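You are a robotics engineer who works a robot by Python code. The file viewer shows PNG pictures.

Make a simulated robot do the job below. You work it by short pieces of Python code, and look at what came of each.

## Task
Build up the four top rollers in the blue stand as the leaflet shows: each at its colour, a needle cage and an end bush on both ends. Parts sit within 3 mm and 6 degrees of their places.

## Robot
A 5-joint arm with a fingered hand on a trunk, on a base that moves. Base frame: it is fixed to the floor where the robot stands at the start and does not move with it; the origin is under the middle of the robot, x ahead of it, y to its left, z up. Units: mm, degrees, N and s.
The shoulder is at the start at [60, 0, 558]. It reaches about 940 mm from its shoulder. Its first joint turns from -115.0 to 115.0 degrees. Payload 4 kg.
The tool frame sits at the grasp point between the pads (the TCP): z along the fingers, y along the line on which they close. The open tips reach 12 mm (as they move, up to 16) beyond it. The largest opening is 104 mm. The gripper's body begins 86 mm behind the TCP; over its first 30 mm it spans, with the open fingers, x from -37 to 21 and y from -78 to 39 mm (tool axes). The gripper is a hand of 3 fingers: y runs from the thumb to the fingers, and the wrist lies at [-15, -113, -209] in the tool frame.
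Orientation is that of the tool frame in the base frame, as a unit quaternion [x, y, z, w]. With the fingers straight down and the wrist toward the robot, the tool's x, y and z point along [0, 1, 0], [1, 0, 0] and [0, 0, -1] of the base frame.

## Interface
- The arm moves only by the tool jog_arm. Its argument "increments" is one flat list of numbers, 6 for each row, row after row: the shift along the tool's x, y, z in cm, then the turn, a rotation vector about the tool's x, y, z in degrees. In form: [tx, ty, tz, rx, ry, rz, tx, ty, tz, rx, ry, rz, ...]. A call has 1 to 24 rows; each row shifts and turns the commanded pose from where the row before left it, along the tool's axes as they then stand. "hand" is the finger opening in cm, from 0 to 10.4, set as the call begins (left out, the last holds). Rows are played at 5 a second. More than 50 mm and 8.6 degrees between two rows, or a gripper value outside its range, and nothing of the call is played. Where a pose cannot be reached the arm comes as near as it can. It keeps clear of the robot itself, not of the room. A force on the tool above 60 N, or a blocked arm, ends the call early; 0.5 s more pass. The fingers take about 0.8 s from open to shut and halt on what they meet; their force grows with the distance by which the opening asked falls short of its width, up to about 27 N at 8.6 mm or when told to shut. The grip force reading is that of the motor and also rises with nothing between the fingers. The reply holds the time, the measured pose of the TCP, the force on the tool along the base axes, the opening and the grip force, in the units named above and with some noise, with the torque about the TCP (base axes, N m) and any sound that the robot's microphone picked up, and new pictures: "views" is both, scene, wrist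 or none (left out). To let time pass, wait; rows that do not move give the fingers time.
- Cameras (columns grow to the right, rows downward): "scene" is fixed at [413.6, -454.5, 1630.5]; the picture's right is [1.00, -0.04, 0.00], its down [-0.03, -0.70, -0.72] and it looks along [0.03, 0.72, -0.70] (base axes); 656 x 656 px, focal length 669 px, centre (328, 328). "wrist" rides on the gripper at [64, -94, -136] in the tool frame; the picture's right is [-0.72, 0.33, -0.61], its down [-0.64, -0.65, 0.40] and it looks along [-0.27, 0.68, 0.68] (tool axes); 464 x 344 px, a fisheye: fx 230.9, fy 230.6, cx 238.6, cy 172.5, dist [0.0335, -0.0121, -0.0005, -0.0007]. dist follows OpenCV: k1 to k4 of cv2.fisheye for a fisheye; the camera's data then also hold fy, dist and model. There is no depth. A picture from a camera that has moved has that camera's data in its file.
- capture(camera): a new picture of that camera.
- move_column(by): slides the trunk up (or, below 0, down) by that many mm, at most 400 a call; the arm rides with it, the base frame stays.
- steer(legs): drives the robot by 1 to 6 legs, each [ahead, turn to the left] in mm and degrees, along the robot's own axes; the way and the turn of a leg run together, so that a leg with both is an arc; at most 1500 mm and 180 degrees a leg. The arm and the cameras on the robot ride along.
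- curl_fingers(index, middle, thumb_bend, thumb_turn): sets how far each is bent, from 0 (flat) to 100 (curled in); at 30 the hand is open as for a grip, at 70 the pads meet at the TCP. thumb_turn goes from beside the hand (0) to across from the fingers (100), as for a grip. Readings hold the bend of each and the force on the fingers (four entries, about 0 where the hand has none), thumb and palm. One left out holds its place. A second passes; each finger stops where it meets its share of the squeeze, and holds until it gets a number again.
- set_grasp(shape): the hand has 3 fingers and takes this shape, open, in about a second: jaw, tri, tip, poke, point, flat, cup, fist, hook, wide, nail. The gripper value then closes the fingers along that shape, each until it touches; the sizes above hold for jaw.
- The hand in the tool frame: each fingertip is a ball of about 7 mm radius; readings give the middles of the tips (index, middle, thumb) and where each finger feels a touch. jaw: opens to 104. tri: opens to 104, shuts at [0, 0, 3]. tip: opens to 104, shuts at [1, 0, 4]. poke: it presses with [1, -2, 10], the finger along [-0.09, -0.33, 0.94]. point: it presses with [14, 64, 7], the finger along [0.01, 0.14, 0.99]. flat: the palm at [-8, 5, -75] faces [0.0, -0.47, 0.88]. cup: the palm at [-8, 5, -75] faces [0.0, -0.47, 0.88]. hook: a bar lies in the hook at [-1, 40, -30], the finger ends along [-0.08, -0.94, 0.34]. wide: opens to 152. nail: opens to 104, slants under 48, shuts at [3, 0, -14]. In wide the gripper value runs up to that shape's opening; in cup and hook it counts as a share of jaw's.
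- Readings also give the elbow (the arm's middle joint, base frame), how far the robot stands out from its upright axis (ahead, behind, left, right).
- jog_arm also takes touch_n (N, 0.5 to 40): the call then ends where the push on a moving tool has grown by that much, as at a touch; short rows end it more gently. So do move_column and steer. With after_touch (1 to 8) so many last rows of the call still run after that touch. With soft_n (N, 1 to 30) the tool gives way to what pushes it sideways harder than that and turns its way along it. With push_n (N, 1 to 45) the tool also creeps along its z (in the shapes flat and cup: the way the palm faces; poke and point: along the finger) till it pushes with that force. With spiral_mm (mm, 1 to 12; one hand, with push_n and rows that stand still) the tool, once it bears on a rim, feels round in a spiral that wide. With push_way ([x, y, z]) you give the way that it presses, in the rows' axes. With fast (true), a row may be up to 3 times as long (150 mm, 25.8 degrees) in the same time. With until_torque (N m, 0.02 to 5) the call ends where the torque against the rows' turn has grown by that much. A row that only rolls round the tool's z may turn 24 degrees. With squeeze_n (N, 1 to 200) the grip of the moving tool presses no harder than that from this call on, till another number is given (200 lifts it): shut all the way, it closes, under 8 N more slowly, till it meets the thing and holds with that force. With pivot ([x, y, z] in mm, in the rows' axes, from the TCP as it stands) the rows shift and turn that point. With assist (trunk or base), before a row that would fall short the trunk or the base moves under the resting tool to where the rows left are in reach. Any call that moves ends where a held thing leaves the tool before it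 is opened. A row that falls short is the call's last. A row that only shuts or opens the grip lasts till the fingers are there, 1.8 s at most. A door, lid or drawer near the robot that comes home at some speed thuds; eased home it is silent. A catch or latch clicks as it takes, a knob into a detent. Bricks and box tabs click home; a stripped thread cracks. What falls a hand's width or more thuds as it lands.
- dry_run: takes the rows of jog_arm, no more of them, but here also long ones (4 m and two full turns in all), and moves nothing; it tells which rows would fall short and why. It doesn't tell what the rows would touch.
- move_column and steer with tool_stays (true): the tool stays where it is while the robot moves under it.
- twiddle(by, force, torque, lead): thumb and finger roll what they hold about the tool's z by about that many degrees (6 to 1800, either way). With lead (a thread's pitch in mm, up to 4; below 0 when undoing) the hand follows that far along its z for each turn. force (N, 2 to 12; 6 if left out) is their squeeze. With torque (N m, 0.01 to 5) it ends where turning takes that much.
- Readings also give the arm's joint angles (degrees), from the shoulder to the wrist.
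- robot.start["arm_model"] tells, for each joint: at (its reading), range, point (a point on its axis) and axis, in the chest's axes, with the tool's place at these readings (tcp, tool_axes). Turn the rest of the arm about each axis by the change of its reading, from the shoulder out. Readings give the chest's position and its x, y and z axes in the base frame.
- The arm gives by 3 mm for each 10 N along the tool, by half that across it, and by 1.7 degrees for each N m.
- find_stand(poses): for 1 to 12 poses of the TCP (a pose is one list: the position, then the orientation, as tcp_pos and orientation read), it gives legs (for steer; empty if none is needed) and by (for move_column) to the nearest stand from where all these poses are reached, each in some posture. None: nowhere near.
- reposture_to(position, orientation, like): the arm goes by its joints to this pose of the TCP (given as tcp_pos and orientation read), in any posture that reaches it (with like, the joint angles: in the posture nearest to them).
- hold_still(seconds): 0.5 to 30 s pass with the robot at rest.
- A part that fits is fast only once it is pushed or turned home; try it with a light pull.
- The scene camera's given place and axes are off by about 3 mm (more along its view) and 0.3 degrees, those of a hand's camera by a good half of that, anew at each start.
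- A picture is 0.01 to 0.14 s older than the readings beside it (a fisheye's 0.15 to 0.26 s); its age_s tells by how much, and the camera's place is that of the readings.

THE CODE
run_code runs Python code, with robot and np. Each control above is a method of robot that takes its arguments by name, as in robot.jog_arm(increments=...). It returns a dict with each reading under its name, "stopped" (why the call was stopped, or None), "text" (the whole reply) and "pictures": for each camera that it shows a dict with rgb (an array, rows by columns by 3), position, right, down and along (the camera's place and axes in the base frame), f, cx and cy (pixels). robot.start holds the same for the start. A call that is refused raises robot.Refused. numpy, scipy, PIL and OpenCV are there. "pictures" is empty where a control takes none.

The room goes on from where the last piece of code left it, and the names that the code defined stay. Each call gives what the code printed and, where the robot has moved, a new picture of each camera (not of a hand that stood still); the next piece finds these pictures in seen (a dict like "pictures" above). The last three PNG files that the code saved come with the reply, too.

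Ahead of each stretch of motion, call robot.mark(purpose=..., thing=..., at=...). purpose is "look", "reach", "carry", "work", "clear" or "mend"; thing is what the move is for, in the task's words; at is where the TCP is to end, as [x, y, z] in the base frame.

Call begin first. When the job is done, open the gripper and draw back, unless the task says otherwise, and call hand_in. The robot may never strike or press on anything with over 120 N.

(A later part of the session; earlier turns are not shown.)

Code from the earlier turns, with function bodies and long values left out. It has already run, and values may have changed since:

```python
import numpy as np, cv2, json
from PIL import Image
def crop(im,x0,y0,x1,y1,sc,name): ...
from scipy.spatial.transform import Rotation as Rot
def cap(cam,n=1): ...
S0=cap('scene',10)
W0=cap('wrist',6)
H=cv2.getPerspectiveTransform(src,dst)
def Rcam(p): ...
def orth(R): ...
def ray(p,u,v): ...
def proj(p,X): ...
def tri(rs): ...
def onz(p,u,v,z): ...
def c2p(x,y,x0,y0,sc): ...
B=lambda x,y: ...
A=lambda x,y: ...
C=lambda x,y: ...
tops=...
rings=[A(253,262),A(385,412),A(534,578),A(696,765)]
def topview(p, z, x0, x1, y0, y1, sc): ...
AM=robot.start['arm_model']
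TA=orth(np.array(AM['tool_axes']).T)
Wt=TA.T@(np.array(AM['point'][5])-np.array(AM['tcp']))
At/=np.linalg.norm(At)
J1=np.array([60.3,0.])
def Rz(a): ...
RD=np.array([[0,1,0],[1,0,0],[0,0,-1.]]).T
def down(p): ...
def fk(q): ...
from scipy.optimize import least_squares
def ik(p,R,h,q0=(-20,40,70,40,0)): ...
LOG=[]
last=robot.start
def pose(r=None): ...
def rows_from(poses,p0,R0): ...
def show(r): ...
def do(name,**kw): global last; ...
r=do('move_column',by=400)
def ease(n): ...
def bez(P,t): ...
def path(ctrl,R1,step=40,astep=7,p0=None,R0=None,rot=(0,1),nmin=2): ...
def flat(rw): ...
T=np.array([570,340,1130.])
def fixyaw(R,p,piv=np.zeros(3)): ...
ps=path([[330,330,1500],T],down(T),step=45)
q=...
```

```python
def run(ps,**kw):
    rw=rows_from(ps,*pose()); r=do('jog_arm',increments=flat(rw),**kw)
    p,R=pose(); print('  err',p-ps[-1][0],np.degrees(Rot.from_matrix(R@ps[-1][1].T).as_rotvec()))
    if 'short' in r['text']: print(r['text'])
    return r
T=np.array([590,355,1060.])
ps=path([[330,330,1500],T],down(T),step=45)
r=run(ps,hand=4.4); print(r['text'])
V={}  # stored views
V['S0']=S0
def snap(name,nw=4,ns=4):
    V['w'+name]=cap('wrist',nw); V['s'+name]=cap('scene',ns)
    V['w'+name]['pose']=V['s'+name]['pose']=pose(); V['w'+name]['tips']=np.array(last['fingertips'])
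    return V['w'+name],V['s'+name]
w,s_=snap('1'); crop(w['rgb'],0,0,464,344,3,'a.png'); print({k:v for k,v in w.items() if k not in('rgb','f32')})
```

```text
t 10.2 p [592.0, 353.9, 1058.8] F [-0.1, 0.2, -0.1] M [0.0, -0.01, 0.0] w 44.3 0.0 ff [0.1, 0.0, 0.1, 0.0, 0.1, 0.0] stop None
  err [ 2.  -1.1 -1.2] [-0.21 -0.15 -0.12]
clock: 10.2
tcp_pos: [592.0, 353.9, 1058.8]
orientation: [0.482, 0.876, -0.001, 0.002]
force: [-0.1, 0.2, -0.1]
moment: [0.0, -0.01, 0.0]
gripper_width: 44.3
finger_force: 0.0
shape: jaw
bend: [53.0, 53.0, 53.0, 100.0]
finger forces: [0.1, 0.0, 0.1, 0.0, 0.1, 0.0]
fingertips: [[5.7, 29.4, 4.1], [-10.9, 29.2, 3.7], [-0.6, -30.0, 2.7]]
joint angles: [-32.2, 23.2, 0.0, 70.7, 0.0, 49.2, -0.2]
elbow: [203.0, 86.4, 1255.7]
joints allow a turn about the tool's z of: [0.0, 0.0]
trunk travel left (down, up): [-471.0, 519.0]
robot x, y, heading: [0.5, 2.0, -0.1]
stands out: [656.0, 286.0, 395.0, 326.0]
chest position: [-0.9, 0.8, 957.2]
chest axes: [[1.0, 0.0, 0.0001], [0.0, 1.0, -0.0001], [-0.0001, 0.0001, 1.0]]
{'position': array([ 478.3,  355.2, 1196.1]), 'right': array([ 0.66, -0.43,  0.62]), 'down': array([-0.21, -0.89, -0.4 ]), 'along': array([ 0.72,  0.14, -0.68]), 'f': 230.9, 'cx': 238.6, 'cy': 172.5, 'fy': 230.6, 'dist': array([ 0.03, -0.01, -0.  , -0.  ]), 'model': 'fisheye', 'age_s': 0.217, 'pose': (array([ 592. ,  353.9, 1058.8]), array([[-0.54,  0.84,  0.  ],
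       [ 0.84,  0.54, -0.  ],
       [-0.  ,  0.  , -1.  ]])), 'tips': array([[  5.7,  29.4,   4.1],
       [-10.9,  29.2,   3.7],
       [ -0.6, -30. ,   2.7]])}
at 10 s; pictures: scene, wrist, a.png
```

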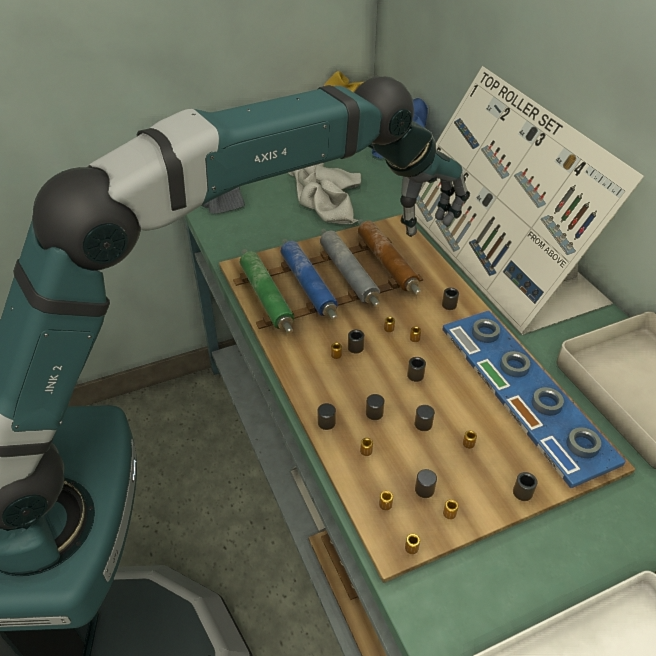

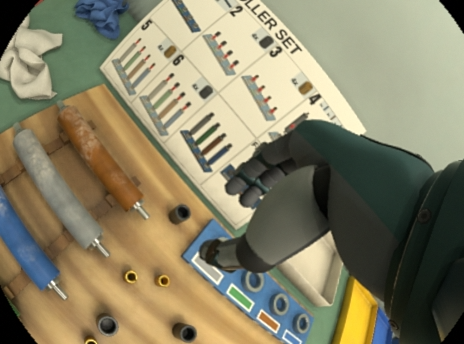

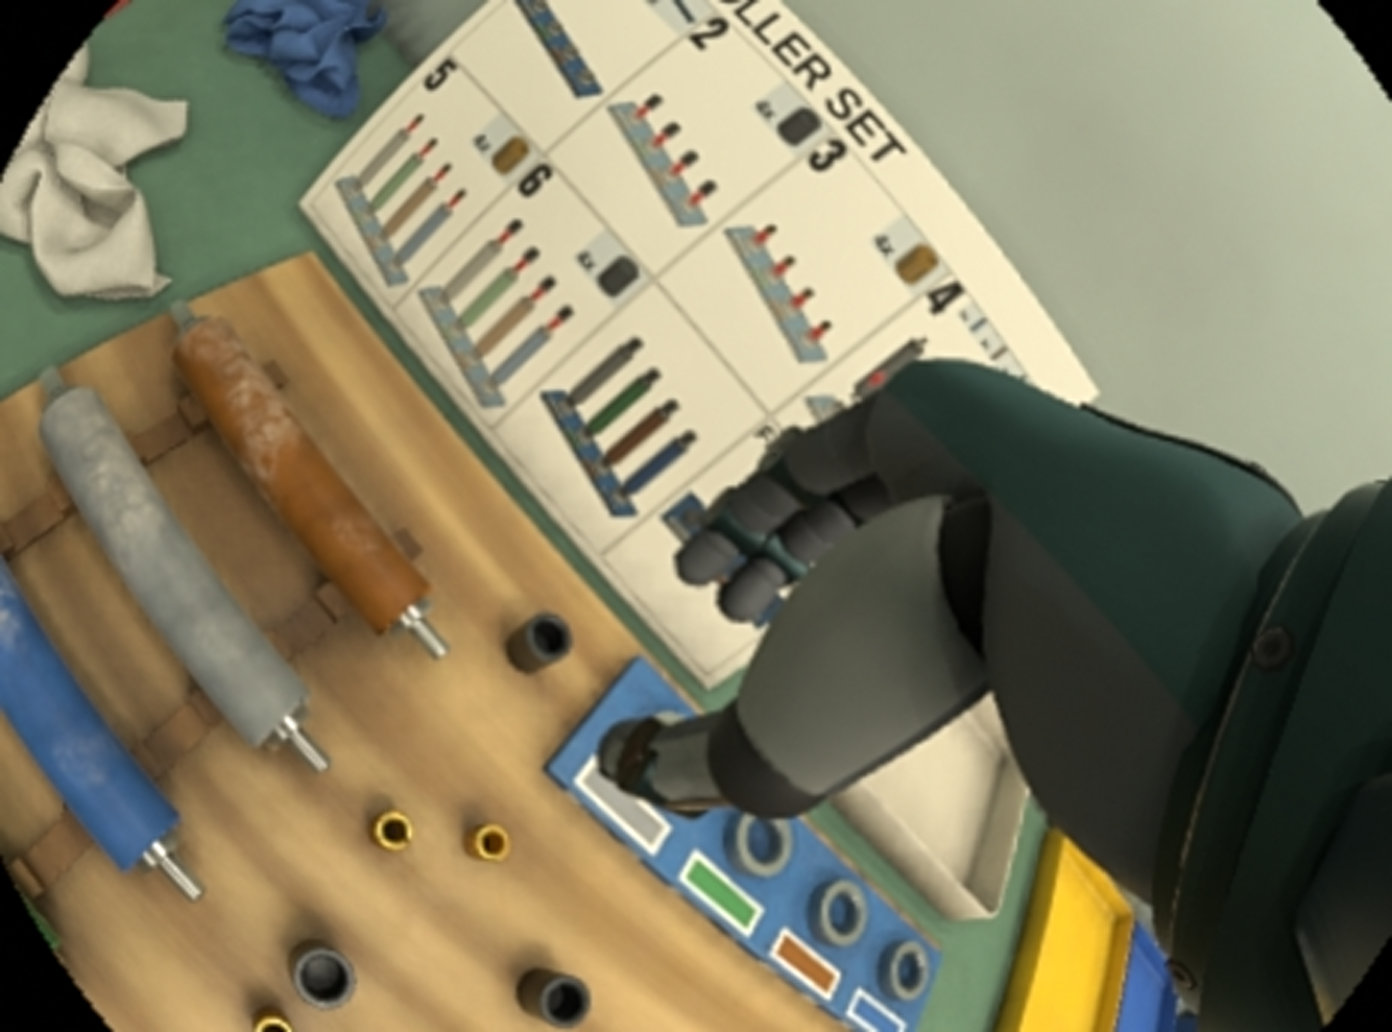

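```python
W=lambda x,y:c2p(x,y,0,0,3); w1=V['w1']
for k,v in dict(bo1=W(548,636),bo2=W(325,977),bo3=W(563,1001),c1=W(394,831),c2=W(492,844)).items(): print(k,*tri([ray(S0,*tops[k]),ray(w1,*v)]))
for i,v in ((1,W(762,845)),(2,W(842,913)),(3,W(908,969))): print('ring',i,*tri([ray(S0,*rings[i]),ray(w1,*v)]))
for k,a,b in (('br',C(988,408),W(440,653)),('gr',C(782,466),W(322,767)),('bl',C(568,533),W(196,894)),('FL',C(917,22),W(313,251)),('sa',A(58,250),W(547,767)),('sb',A(265,184),W(640,657))): print(k,*tri([ray(S0,*a),ray(w1,*b)]))
def circ(c,r,n=48,ax=(0,0,1)):
    ax=np.asarray(ax,float); ax=ax/np.linalg.norm(ax); u=np.cross(ax,[0,1,0.] if abs(ax[2])>.7 else [0,0,1.]); u/=np.linalg.norm(u); v=np.cross(ax,u)
    t=np.arange(n)*2*np.pi/n; return np.asarray(c,float)+r*(np.outer(np.cos(t),u)+np.outer(np.sin(t),v))
def tile(p,X,half,sc,curves=(),gam=1.):
    c=proj(p,X); x0=int(round(c[0]-half)); y0=int(round(c[1]-half))
    im=p.get('f32',p['rgb']).astype(np.float32)
    M=np.float32([[1/sc,0,x0-.5+.5/sc],[0,1/sc,y0-.5+.5/sc]])
    t=cv2.warpAffine(im,M,(int(2*half*sc),int(2*half*sc)),flags=cv2.INTER_CUBIC|cv2.WARP_INVERSE_MAP)
    t=(255*np.clip(t/255,0,1)**gam).astype(np.uint8).copy()
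    for cv in curves:
        uv=cv if np.shape(cv)[-1]==2 else proj(p,cv)
        for u,v in np.atleast_2d(uv): cv2.circle(t,(int(round((u-x0+.5)*sc-.5)),int(round((v-y0+.5)*sc-.5))),1,(255,0,0),-1)
    return t
def sheet(ts,cols,name='a.png'):
    h=max(t.shape[0] for t in ts); w=max(t.shape[1] for t in ts); rows=-(-len(ts)//cols)
    o=np.zeros((rows*h,cols*w,3),np.uint8)
    for i,t in enumerate(ts): o[i//cols*h:i//cols*h+t.shape[0],i%cols*w:i%cols*w+t.shape[1]]=t
    Image.fromarray(o).save(name)
```

```text
bo1 [652.03 384.56 893.48] [np.float64(0.7427045122782422), np.float64(0.7427045122780624)]
bo2 [486.44 289.29 892.82] [np.float64(1.2097948830440728), np.float64(1.2097948830440495)]
bo3 [573.51 227.06 892.44] [np.float64(0.4355944565273904), np.float64(0.4355944565271148)]
c1 [543.71 330.39 885.15] [np.float64(1.0165770094724957), np.float64(1.016577009472444)]
c2 [582.64 305.96 884.88] [np.float64(0.7639345366414636), np.float64(0.763934536641375)]
ring 1 [722.89 227.69 887.76] [np.float64(0.6295180289670239), np.float64(0.6295180289669937)]
ring 2 [754.37 155.2  886.72] [np.float64(0.002421536300748966), np.float64(0.00242153630064178)]
ring 3 [784.28  81.52 885.96] [np.float64(0.562788246790503), np.float64(0.5627882467906411)]
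br [597.46 395.58 887.56] [np.float64(0.9505144236456529), np.float64(0.9505144236458446)]
gr [525.24 367.03 888.99] [np.float64(1.2296376077569047), np.float64(1.2296376077568034)]
bl [453.32 338.78 887.03] [np.float64(1.5493479033900093), np.float64(1.5493479033899222)]
FL [606.24 654.42 867.06] [np.float64(1.8599882259692981), np.float64(1.859988225969009)]
sa [630.56 325.2  874.12] [np.float64(0.7145492904370591), np.float64(0.7145492904369501)]
sb [712.24 356.29 875.12] [np.float64(0.3519331154765386), np.float64(0.35193311547668504)]
at 10 s; pictures: none, as the robot has not moved
```

```python
T=np.array([652,384.5,935.])
r=run(path([[650,383,1000],T],down(T),step=35))
w,s_=snap('2'); crop(w['rgb'],0,0,464,344,3,'a.png'); print(last['joint angles'],last['chest position'])
```

```text
t 11.9 p [651.3, 385.4, 936.8] F [-0.8, -0.6, -0.4] M [0.01, -0.03, -0.03] w 44.3 0.1 ff [0.1, 0.0, 0.0, 0.0, 0.0, 0.1] stop None
  err [-0.7  0.9  1.8] [0.16 0.04 0.06]
[-31.9, 38.2, 0.0, 66.9, 0.0, 37.8, 0.2] [-0.8, 0.9, 957.2]
at 12 s; pictures: scene, wrist, a.png
```

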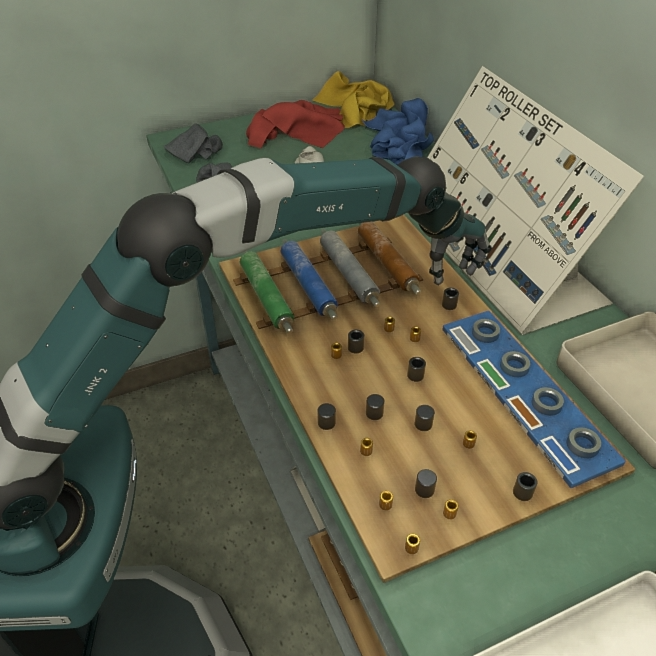

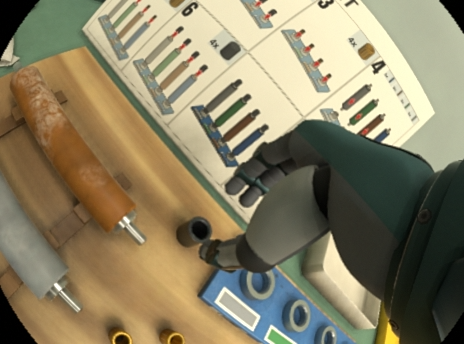

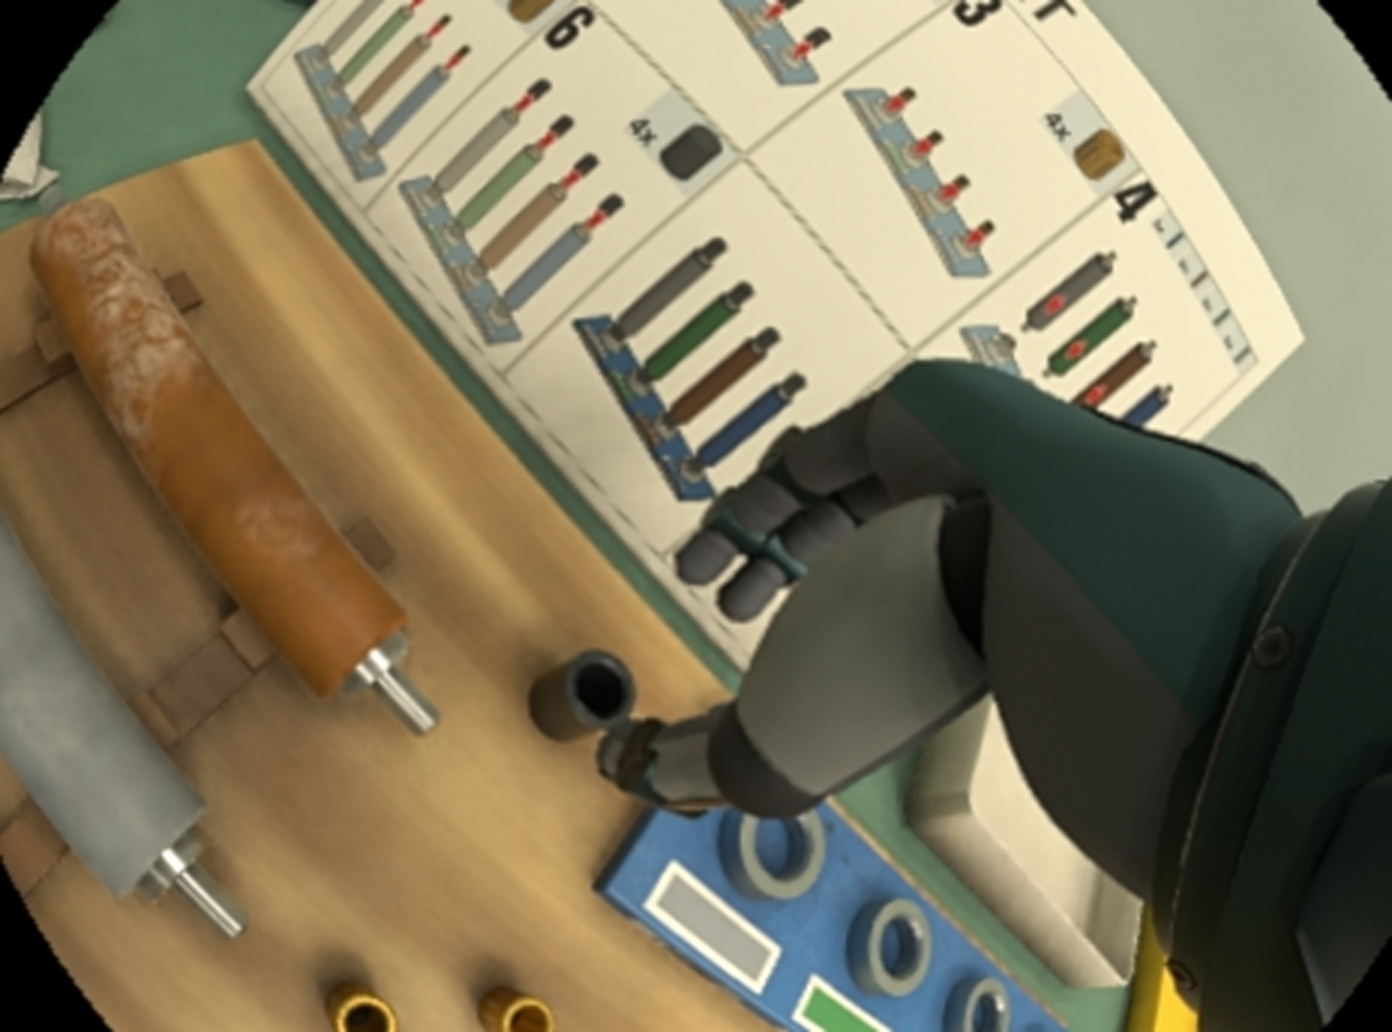

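```python
np.set_printoptions(precision=3,suppress=True,linewidth=170)
W0['pose']=pose(robot.start); V['w0']=W0
for k in ('w0','w1','w2'):
    w=V[k]; p,R=w['pose']; print(k,R.T@(w['position']-p),(Rcam(w)@R).ravel())
for i in range(4):
    r=robot.capture(camera='wrist'); print(r.keys() if i==0 else '',r['pictures']['wrist']['position'],r['pictures']['wrist']['along'])
```

```text
w0 [  64.902  -94.486 -136.784] [-0.717  0.326 -0.616 -0.642 -0.652  0.403 -0.271  0.684  0.677]
w1 [  61.338  -95.324 -137.592] [-0.719  0.327 -0.613 -0.641 -0.653  0.403 -0.268  0.683  0.68 ]
w2 [  65.138  -93.747 -135.196] [-0.718  0.326 -0.615 -0.642 -0.653  0.403 -0.27   0.684  0.678]
dict_keys(['stopped', 'text', 'taken', 'pictures']) [ 537.4  390.9 1072.1] [ 0.723  0.133 -0.678]
 [ 537.4  390.9 1072.1] [ 0.723  0.133 -0.678]
 [ 537.4  390.9 1072.1] [ 0.723  0.133 -0.678]
 [ 537.4  390.9 1072.1] [ 0.723  0.133 -0.678]
at 12 s; pictures: none, as the robot has not moved
```

```python
r=do('hold_still',seconds=0.5); print(r['orientation'],r['joint angles'])
w=cap('wrist',1); p,R=pose(); print(w['position'],R.T@(w['position']-p),(Rcam(w)@R).ravel())
for n,kw,r in LOG:
    P,Q=fk(r['joint angles']); print(n,P+r['chest position'],r['tcp_pos'],np.degrees(Rot.from_matrix(Q@pose(r)[1].T).as_rotvec()))
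print(robot.dry_run(increments=[0,0,0,0,0,0])['text'])
p,R=pose(); print(p+np.array(last['fingertips'])@R.T)
```

```text
t 12.4 p [650.6, 385.0, 936.8] F [0.2, 0.0, 0.2] M [0.02, -0.01, 0.04] w 44.3 0.1 ff [0.0, 0.0, 0.0, 0.0, 0.0, 0.0] stop None
[0.487, 0.873, 0.001, -0.001] [-31.8, 38.1, 0.0, 67.0, 0.0, 37.7, 0.1]
[ 536.7  390.2 1072.3] [  64.628  -94.081 -135.397] [-0.718  0.325 -0.615 -0.642 -0.651  0.405 -0.268  0.686  0.676]
move_column [ 134.66   282.204 1610.062] [135.8, 281.4, 1611.7] [-0.012 -0.12  -0.162]
jog_arm [ 590.504  353.057 1058.296] [592.0, 353.9, 1058.8] [ 0.063  0.161 -0.005]
jog_arm [649.863 386.411 935.697] [651.3, 385.4, 936.8] [ 0.007 -0.071 -0.112]
hold_still [650.498 385.284 936.297] [650.6, 385.0, 936.8] [ 0.008 -0.188  0.023]
every row is in reach
fingertips at the last pose, as now bent (base frame): [[672.0, 405.0, 933.0], [681.0, 390.0, 933.0], [625.0, 369.0, 934.0]]
[[672.619 405.306 932.738]
 [681.169 391.075 933.093]
 [625.386 368.737 934.075]]
at 12 s; pictures: scene, wrist
```

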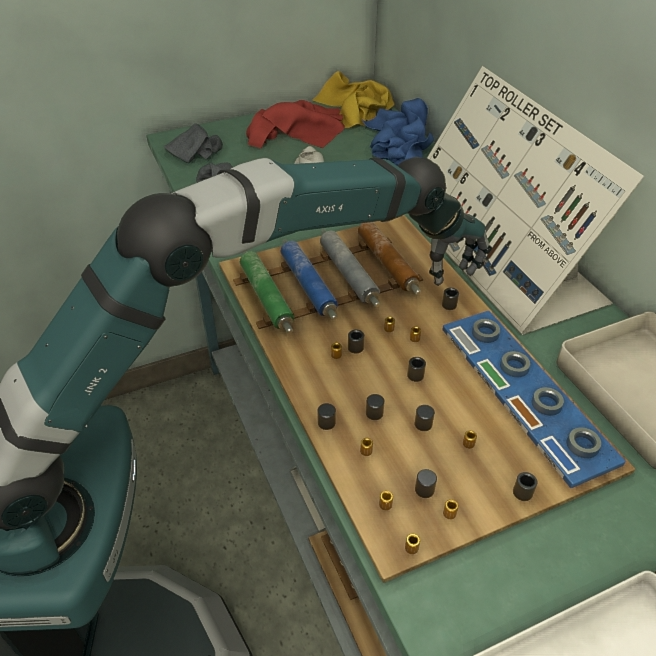

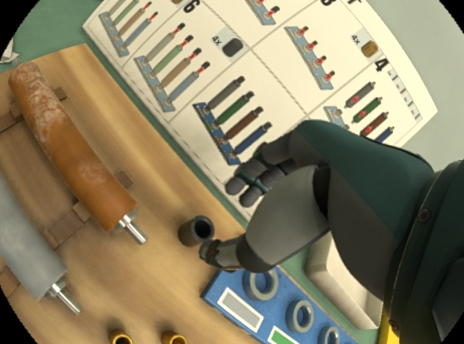

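```python
w,s_=snap('3',8,6); w3=w
V['w1']['stale']=V['w2']['stale']=True
ts=[tile(w3,[652,386,880],24,10,gam=.6),tile(w3,[697,305,880],30,8),tile(w3,[597,410,885],30,8),
    tile(S0,[654,394,872],16,15,gam=.6),tile(S0,[690,22,872],16,15,gam=.6),tile(S0,[532,-52,868],16,15)]
sheet(ts,3)
```

```text
at 12 s; pictures: a.png
```

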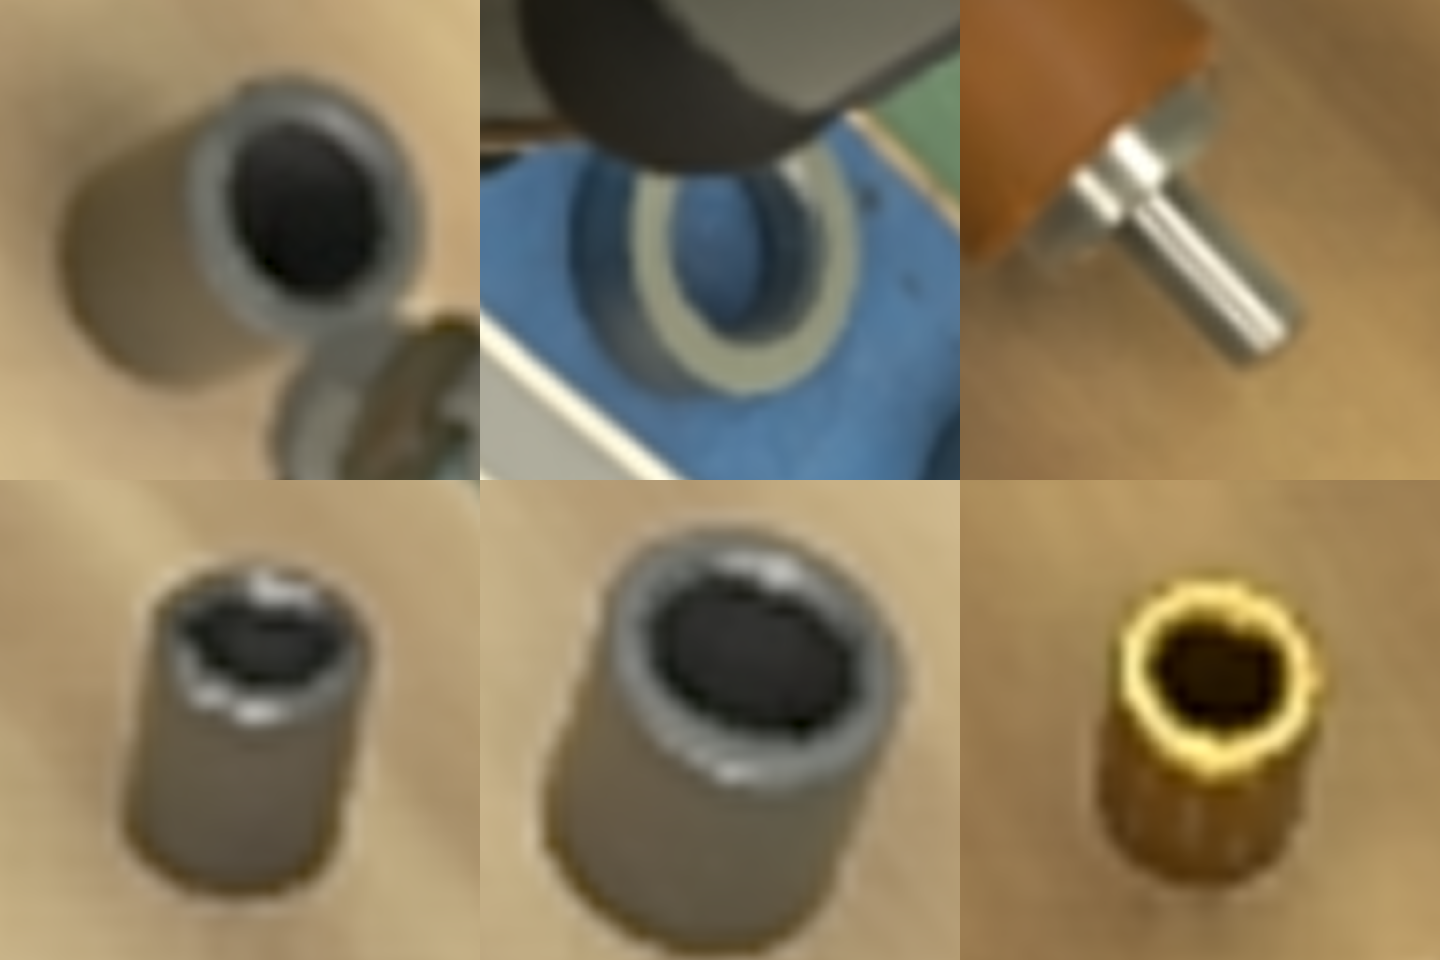

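```python
from scipy.ndimage import map_coordinates, gaussian_filter
def unit(v): v=np.asarray(v,float); return v/np.linalg.norm(v,axis=-1,keepdims=True)
def e_circle(c,r,cam,ax=(0,0,1.),part='all',n=28):
    """points and tangents; part: all / near / far (as seen from cam)"""
    c=np.asarray(c,float); ax=unit(ax); u=cam-c; u=u-ax*(u@ax); dist=np.linalg.norm(u); u=u/dist; v=np.cross(ax,u)
    a=np.arccos(min(r/dist,0.95))
    t={'all':np.linspace(0,2*np.pi,n,endpoint=False),'near':np.linspace(-a,a,n//2+2)[1:-1],'far':np.linspace(a,2*np.pi-a,n//2+2)[1:-1]}[part]
    return c+r*(np.outer(np.cos(t),u)+np.outer(np.sin(t),v)), -np.outer(np.sin(t),u)+np.outer(np.cos(t),v)
def e_sides(c0,c1,r,cam,n=7):
    c0=np.asarray(c0,float);c1=np.asarray(c1,float); ax=unit(c1-c0); u=cam-c0; u=u-ax*(u@ax); dist=np.linalg.norm(u); u/=dist; v=np.cross(ax,u); a=np.arccos(min(r/dist,0.95))
    L=c0+np.outer((np.arange(n)+.5)/n,c1-c0)
    return np.r_[L+r*(np.cos(a)*u+np.sin(a)*v),L+r*(np.cos(a)*u-np.sin(a)*v)],np.tile(ax,(2*n,1))
def e_line(a,b,n=8,m=0.1):
    a=np.asarray(a,float);b=np.asarray(b,float); return a+np.outer(np.linspace(m,1-m,n),b-a),np.tile(unit(b-a),(n,1))
def cat(L): return np.concatenate([x[0] for x in L]),np.concatenate([x[1] for x in L])
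def e_cyl(c0,H,R,cam,ax=(0,0,1.),ch=0.4,rin=None):
    c0=np.asarray(c0,float); ax=unit(ax); c1=c0+H*ax
    L=[e_circle(c1-ch*ax,R-ch*.5,cam,ax,'far'),e_circle(c0+ch*ax,R-ch*.5,cam,ax,'near'),e_sides(c0+2*ax,c1-2*ax,R,cam)]
    if rin: L.append(e_circle(c1,rin,cam,ax,'all',16))
    return cat(L)
def sdir(P): a=np.radians(P['sa']); return np.array([np.cos(a),np.sin(a),0]),np.array([np.sin(a),-np.cos(a),0])  # along (to the left), away
def ringc(P,i): u,v=sdir(P); return np.array([P['sx'],P['sy'],P['zr']])+u*P['sp']*(1.5-i)
def model(name,P,cam):
    if name.startswith('ring'):
        c=ringc(P,int(name[4])); return cat([e_circle(c,P['Rr'],cam,n=36),e_circle(c,P['rr'],cam,part='near',n=24)])
    if name.startswith('lab'):
        u,v=sdir(P); c=ringc(P,int(name[3]))-v*P['lo']; c[2]=P['zs']; a,b=P['la'],P['lb']
        q=[c+u*a+v*b,c-u*a+v*b,c-u*a-v*b,c+u*a-v*b]
        return cat([e_line(q[0],q[1],10),e_line(q[1],q[2],4,.25),e_line(q[2],q[3],10),e_line(q[3],q[0],4,.25)])
    if name[0]=='b': return e_cyl([P[name+'x'],P[name+'y'],P['zb']],P['Hb'],P['Rb'],cam,ch=.8)
    if name[0]=='c': return e_cyl([P[name+'x'],P[name+'y'],P['zb']],P['Hc'],P['Rc'],cam,ch=.4)
    if name[0]=='R':
        a=np.radians(P[name+'a']); d=np.array([np.cos(a),np.sin(a),0]); c=np.array([P[name+'x'],P[name+'y'],P['zR']])
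        return cat([e_sides(c-d*P['LR']*.95,c+d*P['LR']*.95,P['RR'],cam,24),e_sides(c-d*(P['LT']-13),c-d*(P['LT']-2),P['Rp'],cam,5)])
def corr(w,P,key):
    q=dict(w); R=orth(Rcam(w))
    if w.get('model')=='fisheye':
        dp=np.array([P['wx'],P['wy'],P['wz']]); dr=np.array([P['wa'],P['wb'],P['wc']])
    else:
        dp=np.array([P['kx'],P['ky'],P['kz']]); dr=np.array([P['ka'],P['kb'],P['kc']])
    if key and key+'_x' in P:
        dp=dp+np.array([P[key+'_x'],P[key+'_y'],P[key+'_z']]); dr=dr+np.array([P[key+'_a'],P[key+'_b'],P[key+'_c']])
    q['position']=w['position']+R.T@dp; R2=Rot.from_rotvec(np.radians(dr)).as_matrix()@R
    q['right'],q['down'],q['along']=R2; return q
HAND=np.array([(196,250),(205,238),(243,232),(238,210),(222,192),(232,170),(258,142),(300,117),(340,120),(464,150),(464,344),(385,344),(340,275),(327,238),(272,275),(228,275),(203,265)],np.float32)
def assoc(q,X,Tn,rng=2.5,mask=None,thr=5):
    im=q['f32']; uv=proj(q,X); t=unit(proj(q,X+0.05*Tn)-uv); n=np.c_[-t[:,1],t[:,0]]
    s=np.arange(-rng-.5,rng+.51,.125); prof=0
    for o in (-.6,0,.6):
        g=uv[:,None]+n[:,None]*s[None,:,None]+t[:,None]*o
        prof=prof+np.stack([map_coordinates(im[...,c],[g[...,1],g[...,0]],order=1,mode='nearest') for c in range(3)],-1)/3
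    prof=gaussian_filter(prof,(0,3,0),mode='nearest'); g=np.linalg.norm(prof[:,8:]-prof[:,:-8],axis=-1); s=s[4:-4]
    k=np.argmax(g*np.exp(-.5*(s/(rng*1.1))**2),1); i=np.arange(len(k))
    for _ in range(8):
        k=np.clip(k,1,len(s)-2); k=k+(g[i,k+1]>g[i,k]).astype(int)-((g[i,k-1]>g[i,k])&~(g[i,k+1]>g[i,k])).astype(int)
    ok=(k>0)&(k<len(s)-1)&(g[i,k]>thr)&(uv[:,0]>3)&(uv[:,1]>3)&(uv[:,0]<im.shape[1]-4)&(uv[:,1]<im.shape[0]-4)
    if q.get('model')=='fisheye':
        ok&=np.hypot(uv[:,0]-q['cx'],uv[:,1]-q['cy'])<255
        if mask is None: mask=[HAND]
    for m in (mask or []): ok&=np.array([cv2.pointPolygonTest(np.float32(m),(float(a),float(b)),False)<0 for a,b in uv])
    return uv+n*s[k][:,None],n,ok,np.clip(g[i,k]/30,.3,1)
def fit(P,free,obs,prior={},rngs=(3,2,1.5),mod=None,verbose=True,masks={}):
    mod=mod or model; P=dict(P); free=list(free)
    for rng in rngs:
        As={}
        for vk,names in obs.items():
            q=corr(V[vk],P,vk); X,Tn=cat([mod(n,P,q['position']) for n in names]); As[vk]=assoc(q,X,Tn,rng,masks.get(vk))
        def res(x,split=False):
            Q=dict(P); Q.update(zip(free,x)); out=[]
            for vk,names in obs.items():
                q=corr(V[vk],Q,vk); X,_=cat([mod(n,Q,q['position']) for n in names]); m,n,ok,wt=As[vk]
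                e=((proj(q,X)-m)*n).sum(1)[ok]; out.append(e if split else np.sign(e)*np.sqrt(2*np.log1p((e/.35)**2))*wt[ok]*.5)
            if split: return out
            return np.concatenate(out+[[(Q[k]-m)/s for k,(m,s) in prior.items() if k in free]])
        r=least_squares(res,[P[k] for k in free],max_nfev=12,diff_step=None); P.update(zip(free,r.x))
    sd=dict(zip(free,np.sqrt(np.diag(np.linalg.pinv(r.jac.T@r.jac)))))
    if verbose: print({vk:(len(e),round(float(np.median(np.abs(e))),2)) for vk,e in zip(obs,res(r.x,True))})
    return P,sd
P=dict(zb=860.,Hb=27.,Rb=12.,Hc=20.,Rc=7.5,zr=880.,zs=870.,Rr=22.,rr=14.,sa=111.8,sp=80.8,lo=41.,la=31.,lb=11.,zR=882.,LR=85.,LT=113.,RR=17.,Rp=4.5)
for k in 'wx wy wz wa wb wc kx ky kz ka kb kc'.split(): P[k]=0.
for k,v in tops.items(): P[k+'x'],P[k+'y'],_=onz(S0,*v,P['zb']+(27 if k[0]=='b' else 20))
P['sx'],P['sy'],_=np.mean([onz(S0,*r,880) for r in rings],0)
for nm,v in dict(Rgreen=(C(346,600),C(122,205)),Rblue=(C(568,533),C(322,152)),Rgrey=(C(782,466),C(517,100)),Rbrown=(C(988,408),C(705,55))).items():
    P[nm+'x'],P[nm+'y'],_=(onz(S0,*v[0],882)+onz(S0,*v[1],882))/2; P[nm+'a']=111.4
def overlay(vk,names,P,box,sc,name='a.png',mod=None):
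    q=corr(V[vk],P,vk); X,_=cat([(mod or model)(n,P,q['position']) for n in names]); x0,y0,x1,y1=box
    t=cv2.resize(q['rgb'][y0:y1,x0:x1],None,fx=sc,fy=sc,interpolation=cv2.INTER_CUBIC)
    for u,v in proj(q,X): cv2.circle(t,(int(round((u-x0+.5)*sc-.5)),int(round((v-y0+.5)*sc-.5))),1,(255,0,0),-1)
    Image.fromarray(t).save(name)
ROL=['Rgreen','Rblue','Rgrey','Rbrown']; STAND=[f'ring{i}' for i in range(4)]+[f'lab{i}' for i in range(4)]
ALL=list(tops)+STAND+ROL
overlay('S0',ALL,P,(220,210,630,570),3.5,'a.png'); overlay('w3',ALL,P,(0,40,380,344),3.5,'b.png')
```

```text
at 12 s; pictures: a.png, b.png
```

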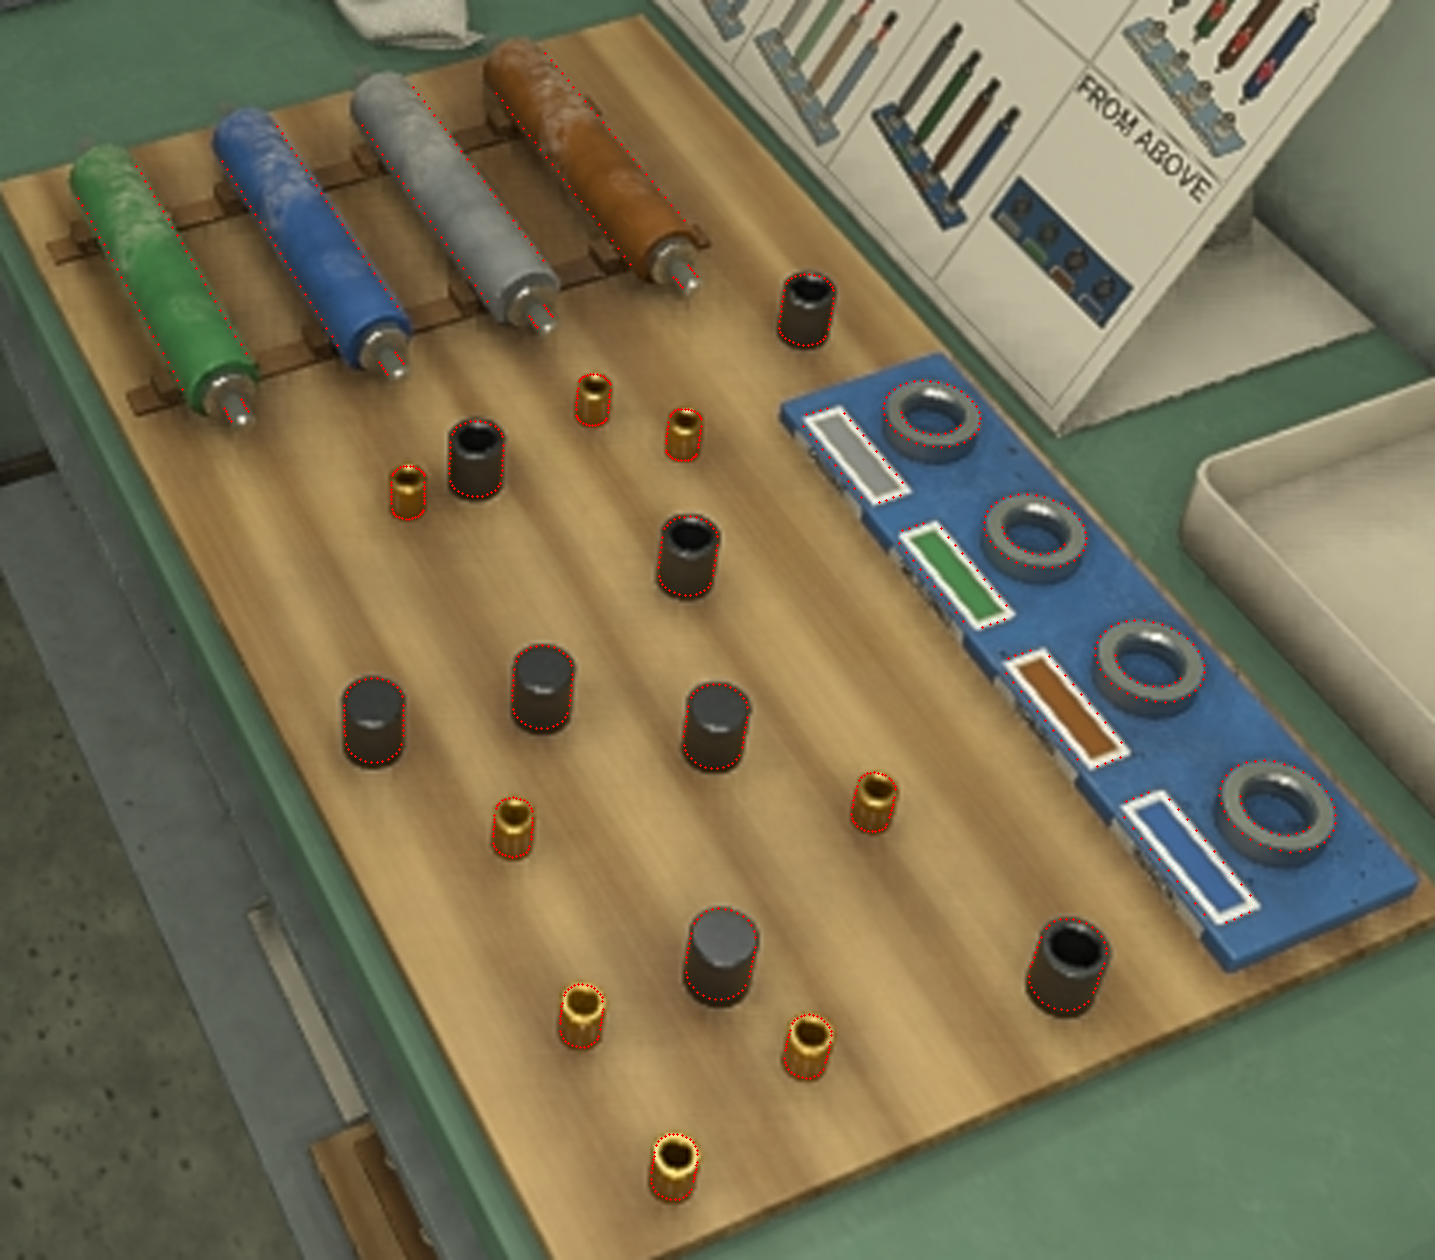

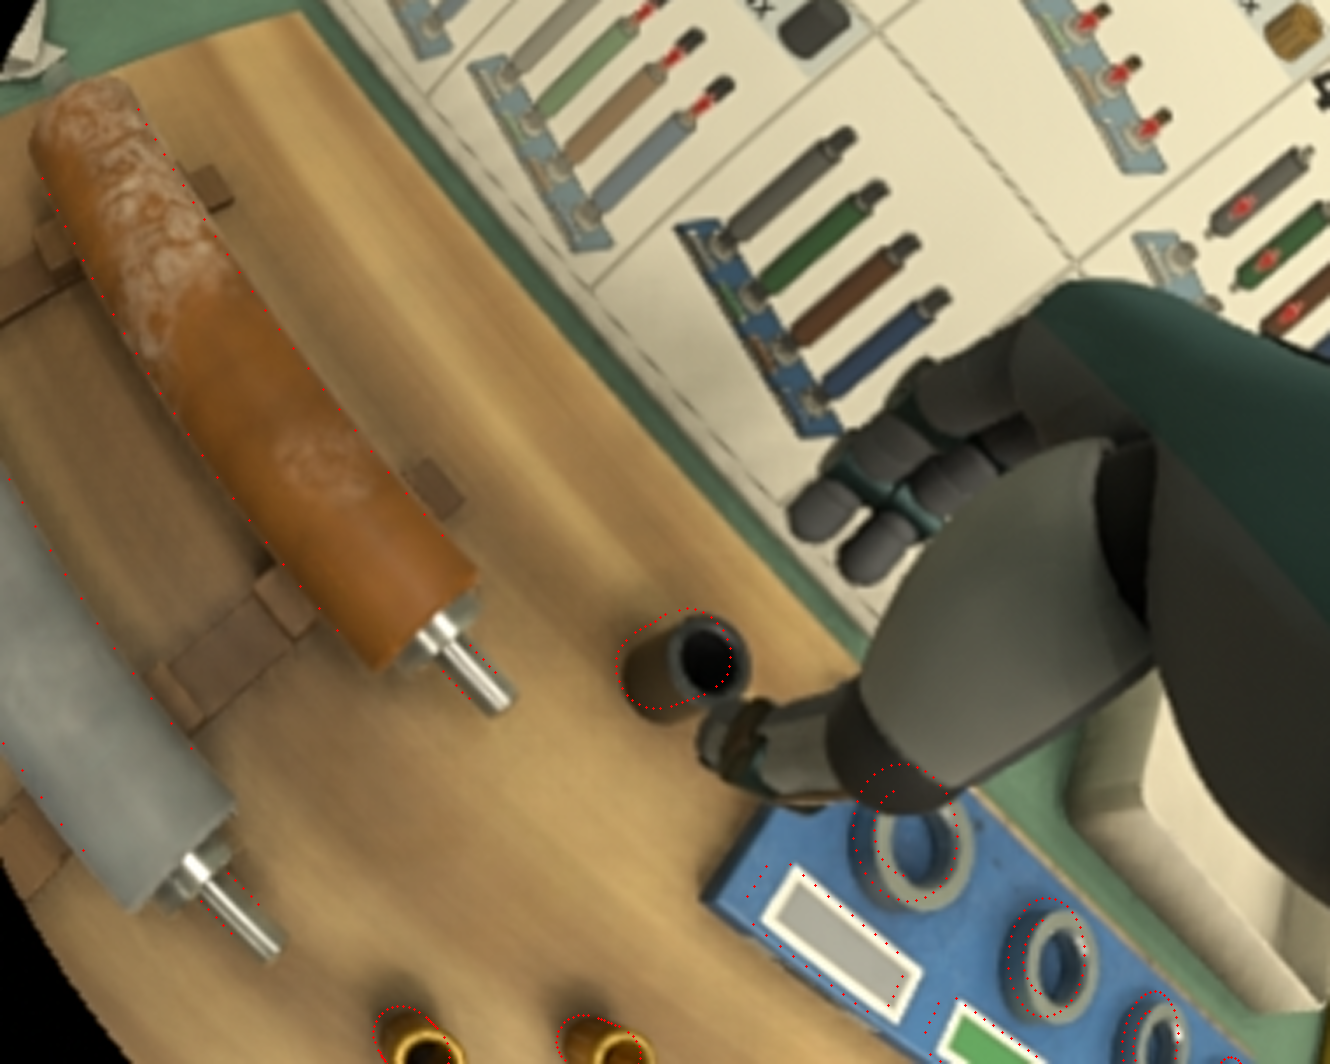

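```python
D=lambda x,y:c2p(x,y,0,40,3.5); Z=lambda x,y:c2p(x,y,30,190,4)
Hi=np.linalg.inv(H); LF=lambda x,y:tuple(cv2.perspectiveTransform(np.float32([[[x,y]]]),Hi)[0,0])
PT={'tc':dict(S0=(146.5,135),w0=Z(82,82)),
'NL':dict(S0=C(0,260),w0=Z(347,572)),
'FL':dict(S0=C(917,22),w0=Z(700,520),w1=W(313,251),w3=D(301,11)),
'lBL':dict(S0=(401,203),w0=Z(675,490),w1=W(300,206)),
'lTR':dict(S0=(643.5,176),w0=Z(1252,499),w1=W(1100,394)),
'g1':dict(S0=LF(690,541),w1=W(657,276),w3=D(879,32)),
'g2':dict(S0=LF(1027,541),w1=W(767,413),w3=D(1074,263)),
'bo1':dict(S0=tops['bo1'],w1=W(548,636),w3=D(707,658)),
'bo2':dict(S0=tops['bo2'],w1=W(325,977)),'bo3':dict(S0=tops['bo3'],w1=W(563,1001)),
'c1':dict(S0=tops['c1'],w1=W(394,831),w3=D(427,1062)),'c2':dict(S0=tops['c2'],w1=W(492,844),w3=D(622,1062)),
'r0':dict(S0=rings[0],w3=D(922,843)),'r1':dict(S0=rings[1],w1=W(762,845),w3=D(1060,966)),'r2':dict(S0=rings[2],w1=W(842,913)),'r3':dict(S0=rings[3],w1=W(908,969)),
'pbr':dict(S0=C(988,408),w1=W(440,653),w3=D(505,705)),'pgr':dict(S0=C(782,466),w1=W(322,767),w3=D(277,953)),
'l0a':dict(S0=A(90,265),w1=W(574,783),w3=D(761,917)),'l0b':dict(S0=A(135,252),w3=D(795,866)),'l0c':dict(S0=A(226,362),w1=W(671,829),w3=D(922,971)),'l0d':dict(S0=A(181,378),w1=W(654,856),w3=D(897,1024))}
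CAL='wx wy wz wa wb wc kx ky kz ka kb kc'.split()
PRI={k:(0,1.7 if k[1] in 'xyz' else .2) if k[0]=='w' else (0,3.5 if k[1] in 'xyz' else .3) for k in CAL}
def addview(vk,sp=.4,sr=.04):
    ks=[vk+'_'+c for c in 'xyzabc']
    for k in ks: P[k]=0.; PRI[k]=(0,sp if k[-1] in 'xyz' else sr)
    return ks
fr=CAL+addview('w1',5,.7)+addview('w3')+addview('w0')
names=list(PT); X0=np.array([tri([ray(V[v],*uv) for v,uv in PT[n].items()])[0] for n in names])
def res(x):
    Q=dict(P); Q.update(zip(fr,x)); X=x[len(fr):].reshape(-1,3); cs={v:corr(V[v],Q,v) for v in('S0','w0','w1','w3')}
    o=[(proj(cs[v],X[i])-uv)/.4 for i,n in enumerate(names) for v,uv in PT[n].items()]
    Xd=dict(zip(names,X)); z=lambda L:np.array([Xd[k][2] for k in L])
    for L in(['NL','FL'],['bo1','bo2','bo3'],['c1','c2'],['r0','r1','r2','r3'],['pbr','pgr'],['l0a','l0b','l0c','l0d']): o.append((z(L)-z(L).mean())/.2)
    return np.concatenate(o+[[(Q[k]-PRI[k][0])/PRI[k][1] for k in fr]])
r=least_squares(res,np.r_[[P[k] for k in fr],X0.ravel()],loss='soft_l1'); print(np.std(r.fun))
sd=np.sqrt(np.diag(np.linalg.inv(r.jac.T@r.jac)))
print({k:(round(a,2),round(b,2)) for k,a,b in zip(fr,r.x.tolist(),sd.tolist())})
XP=dict(zip(names,r.x[len(fr):].reshape(-1,3)))
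for i,n in enumerate(names): print(n,XP[n],sd[len(fr)+3*i:len(fr)+3*i+3])
P.update(zip(fr,r.x))
```

```text
0.6241907504398003
{'wx': (0.13, 1.63), 'wy': (0.26, 1.6), 'wz': (0.54, 1.33), 'wa': (0.09, 0.15), 'wb': (-0.06, 0.16), 'wc': (0.19, 0.13), 'kx': (-2.7, 3.06), 'ky': (2.29, 2.9), 'kz': (-1.26, 3.29), 'ka': (-0.03, 0.14), 'kb': (-0.25, 0.15), 'kc': (0.12, 0.16), 'w1_x': (-1.82, 1.91), 'w1_y': (-1.02, 1.78), 'w1_z': (1.31, 0.87), 'w1_a': (-0.12, 0.26), 'w1_b': (0.04, 0.29), 'w1_c': (-0.07, 0.13), 'w3_x': (0.04, 0.4), 'w3_y': (0.0, 0.4), 'w3_z': (-0.02, 0.4), 'w3_a': (0.0, 0.04), 'w3_b': (-0.0, 0.04), 'w3_c': (0.01, 0.04), 'w0_x': (-0.02, 0.4), 'w0_y': (0.02, 0.4), 'w0_z': (0.04, 0.4), 'w0_a': (-0.0, 0.04), 'w0_b': (-0.0, 0.04), 'w0_c': (-0.01, 0.04)}
tc [  38.324 1027.698  847.374] [ 3.251 12.005  5.703]
NL [252.466 521.028 858.896] [1.9   3.175 2.295]
FL [609.817 663.016 858.899] [2.057 3.47  2.3  ]
lBL [610.691 708.768 854.184] [2.338 4.054 2.93 ]
lTR [ 903.979  375.176 1115.449] [2.349 2.133 1.997]
g1 [751.152 541.546 975.257] [2.399 2.405 1.908]
g2 [788.66  449.075 974.174] [2.141 2.033 1.821]
bo1 [654.799 386.907 889.165] [1.684 1.833 1.684]
bo2 [488.076 290.246 889.181] [1.63  1.757 1.683]
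bo3 [575.412 227.782 889.156] [1.555 1.714 1.679]
c1 [545.126 331.971 881.121] [1.544 1.731 1.685]
c2 [584.557 307.371 881.1  ] [1.538 1.719 1.682]
r0 [697.908 304.704 883.31 ] [1.693 1.781 1.675]
r1 [727.313 229.879 883.342] [1.699 1.811 1.677]
r2 [757.672 155.772 883.317] [1.757 1.862 1.683]
r3 [787.235  81.393 883.281] [1.8   1.935 1.684]
pbr [599.725 396.966 885.142] [1.635 1.834 1.894]
pgr [527.593 368.019 885.193] [1.593 1.782 1.883]
l0a [641.902 314.593 873.319] [1.605 1.755 1.67 ]
l0b [659.668 321.109 873.324] [1.637 1.776 1.668]
l0c [681.719 265.34  873.29 ] [1.63  1.75  1.664]
l0d [663.979 257.886 873.303] [1.619 1.74  1.664]
at 12 s; pictures: none, as the robot has not moved
```

```python
import time
P.update(zb=860.,Hb=29.,Rb=12.5,Hc=21.,zr=883.3,zs=873.3,zR=885.)
q0=corr(S0,P,'S0')
for k,v in tops.items(): P[k+'x'],P[k+'y'],_=onz(q0,*v,889.2 if k[0]=='b' else 881.1)
P['sx'],P['sy'],_=np.mean([XP[f'r{i}'] for i in range(4)],0); P['sp']=80.2
for nm,v in dict(Rgreen=(C(346,600),C(122,205)),Rblue=(C(568,533),C(322,152)),Rgrey=(C(782,466),C(517,100)),Rbrown=(C(988,408),C(705,55))).items():
    P[nm+'x'],P[nm+'y'],_=(onz(q0,*v[0],885)+onz(q0,*v[1],885))/2; P[nm+'a']=111.5
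OBS={'S0':ALL,'w3':['bo1','c1','c2','Rgrey','Rbrown']+STAND,'w1':['bo1','bo2','bo3','c1','c2','Rgrey','Rbrown','Rblue']+STAND}
GEO='zb Hb Rb Hc Rc zr zs Rr rr sa sp sx sy lo la lb zR RR Rp'.split()
XY=[k+c for k in tops for c in 'xy']+[k+c for k in ROL for c in 'xa']
t=time.time()
P,sd=fit(P,GEO+XY+CAL+['w1_'+c for c in 'xyzabc'],OBS,PRI,rngs=(2.5,1.5,1.5)); print(time.time()-t)
print({k:(round(float(P[k]),2),round(float(sd[k]),2)) for k in GEO+CAL})
for k in tops: print(k,round(P[k+'x'],1),round(P[k+'y'],1))
for i in range(4): print(ringc(P,i))
overlay('S0',ALL,P,(220,210,630,570),3.5,'a.png'); overlay('w3',ALL,P,(0,40,380,344),3.5,'b.png')
```

```text
{'S0': (1197, 0.12), 'w3': (304, 0.13), 'w1': (558, 0.16)}
70.60667586326599
{'zb': (862.22, 2.05), 'Hb': (31.0, 0.27), 'Rb': (12.76, 0.07), 'Hc': (16.02, 0.3), 'Rc': (8.33, 0.07), 'zr': (886.15, 1.99), 'zs': (874.56, 2.02), 'Rr': (21.06, 0.1), 'rr': (14.4, 0.12), 'sa': (111.63, 0.16), 'sp': (80.14, 0.31), 'sx': (741.46, 1.91), 'sy': (193.57, 1.68), 'lo': (39.03, 0.21), 'la': (30.45, 0.16), 'lb': (10.41, 0.08), 'zR': (885.14, 2.0), 'RR': (17.75, 0.1), 'Rp': (1.93, 0.08), 'wx': (0.14, 1.64), 'wy': (-0.05, 1.61), 'wz': (0.1, 1.63), 'wa': (-0.01, 0.16), 'wb': (-0.06, 0.14), 'wc': (0.12, 0.12), 'kx': (-0.7, 2.62), 'ky': (0.16, 2.19), 'kz': (0.05, 3.44), 'ka': (-0.03, 0.09), 'kb': (-0.11, 0.13), 'kc': (0.03, 0.14)}
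bo1 653.6 386.7
bo2 486.5 291.0
bo3 574.7 227.9
bo4 688.3 17.1
bc1 434.6 141.8
bc2 504.9 156.6
bc3 573.4 134.2
bc4 560.0 26.5
c1 544.7 333.2
c2 584.1 308.8
c3 454.9 276.4
c4 487.9 91.0
c5 632.3 98.3
c6 506.1 6.2
c7 587.0 -9.7
c8 532.2 -55.2
[697.136 305.316 886.147]
[726.683 230.821 886.147]
[756.229 156.325 886.147]
[785.776  81.83  886.147]
at 12 s; pictures: a.png, b.png
```

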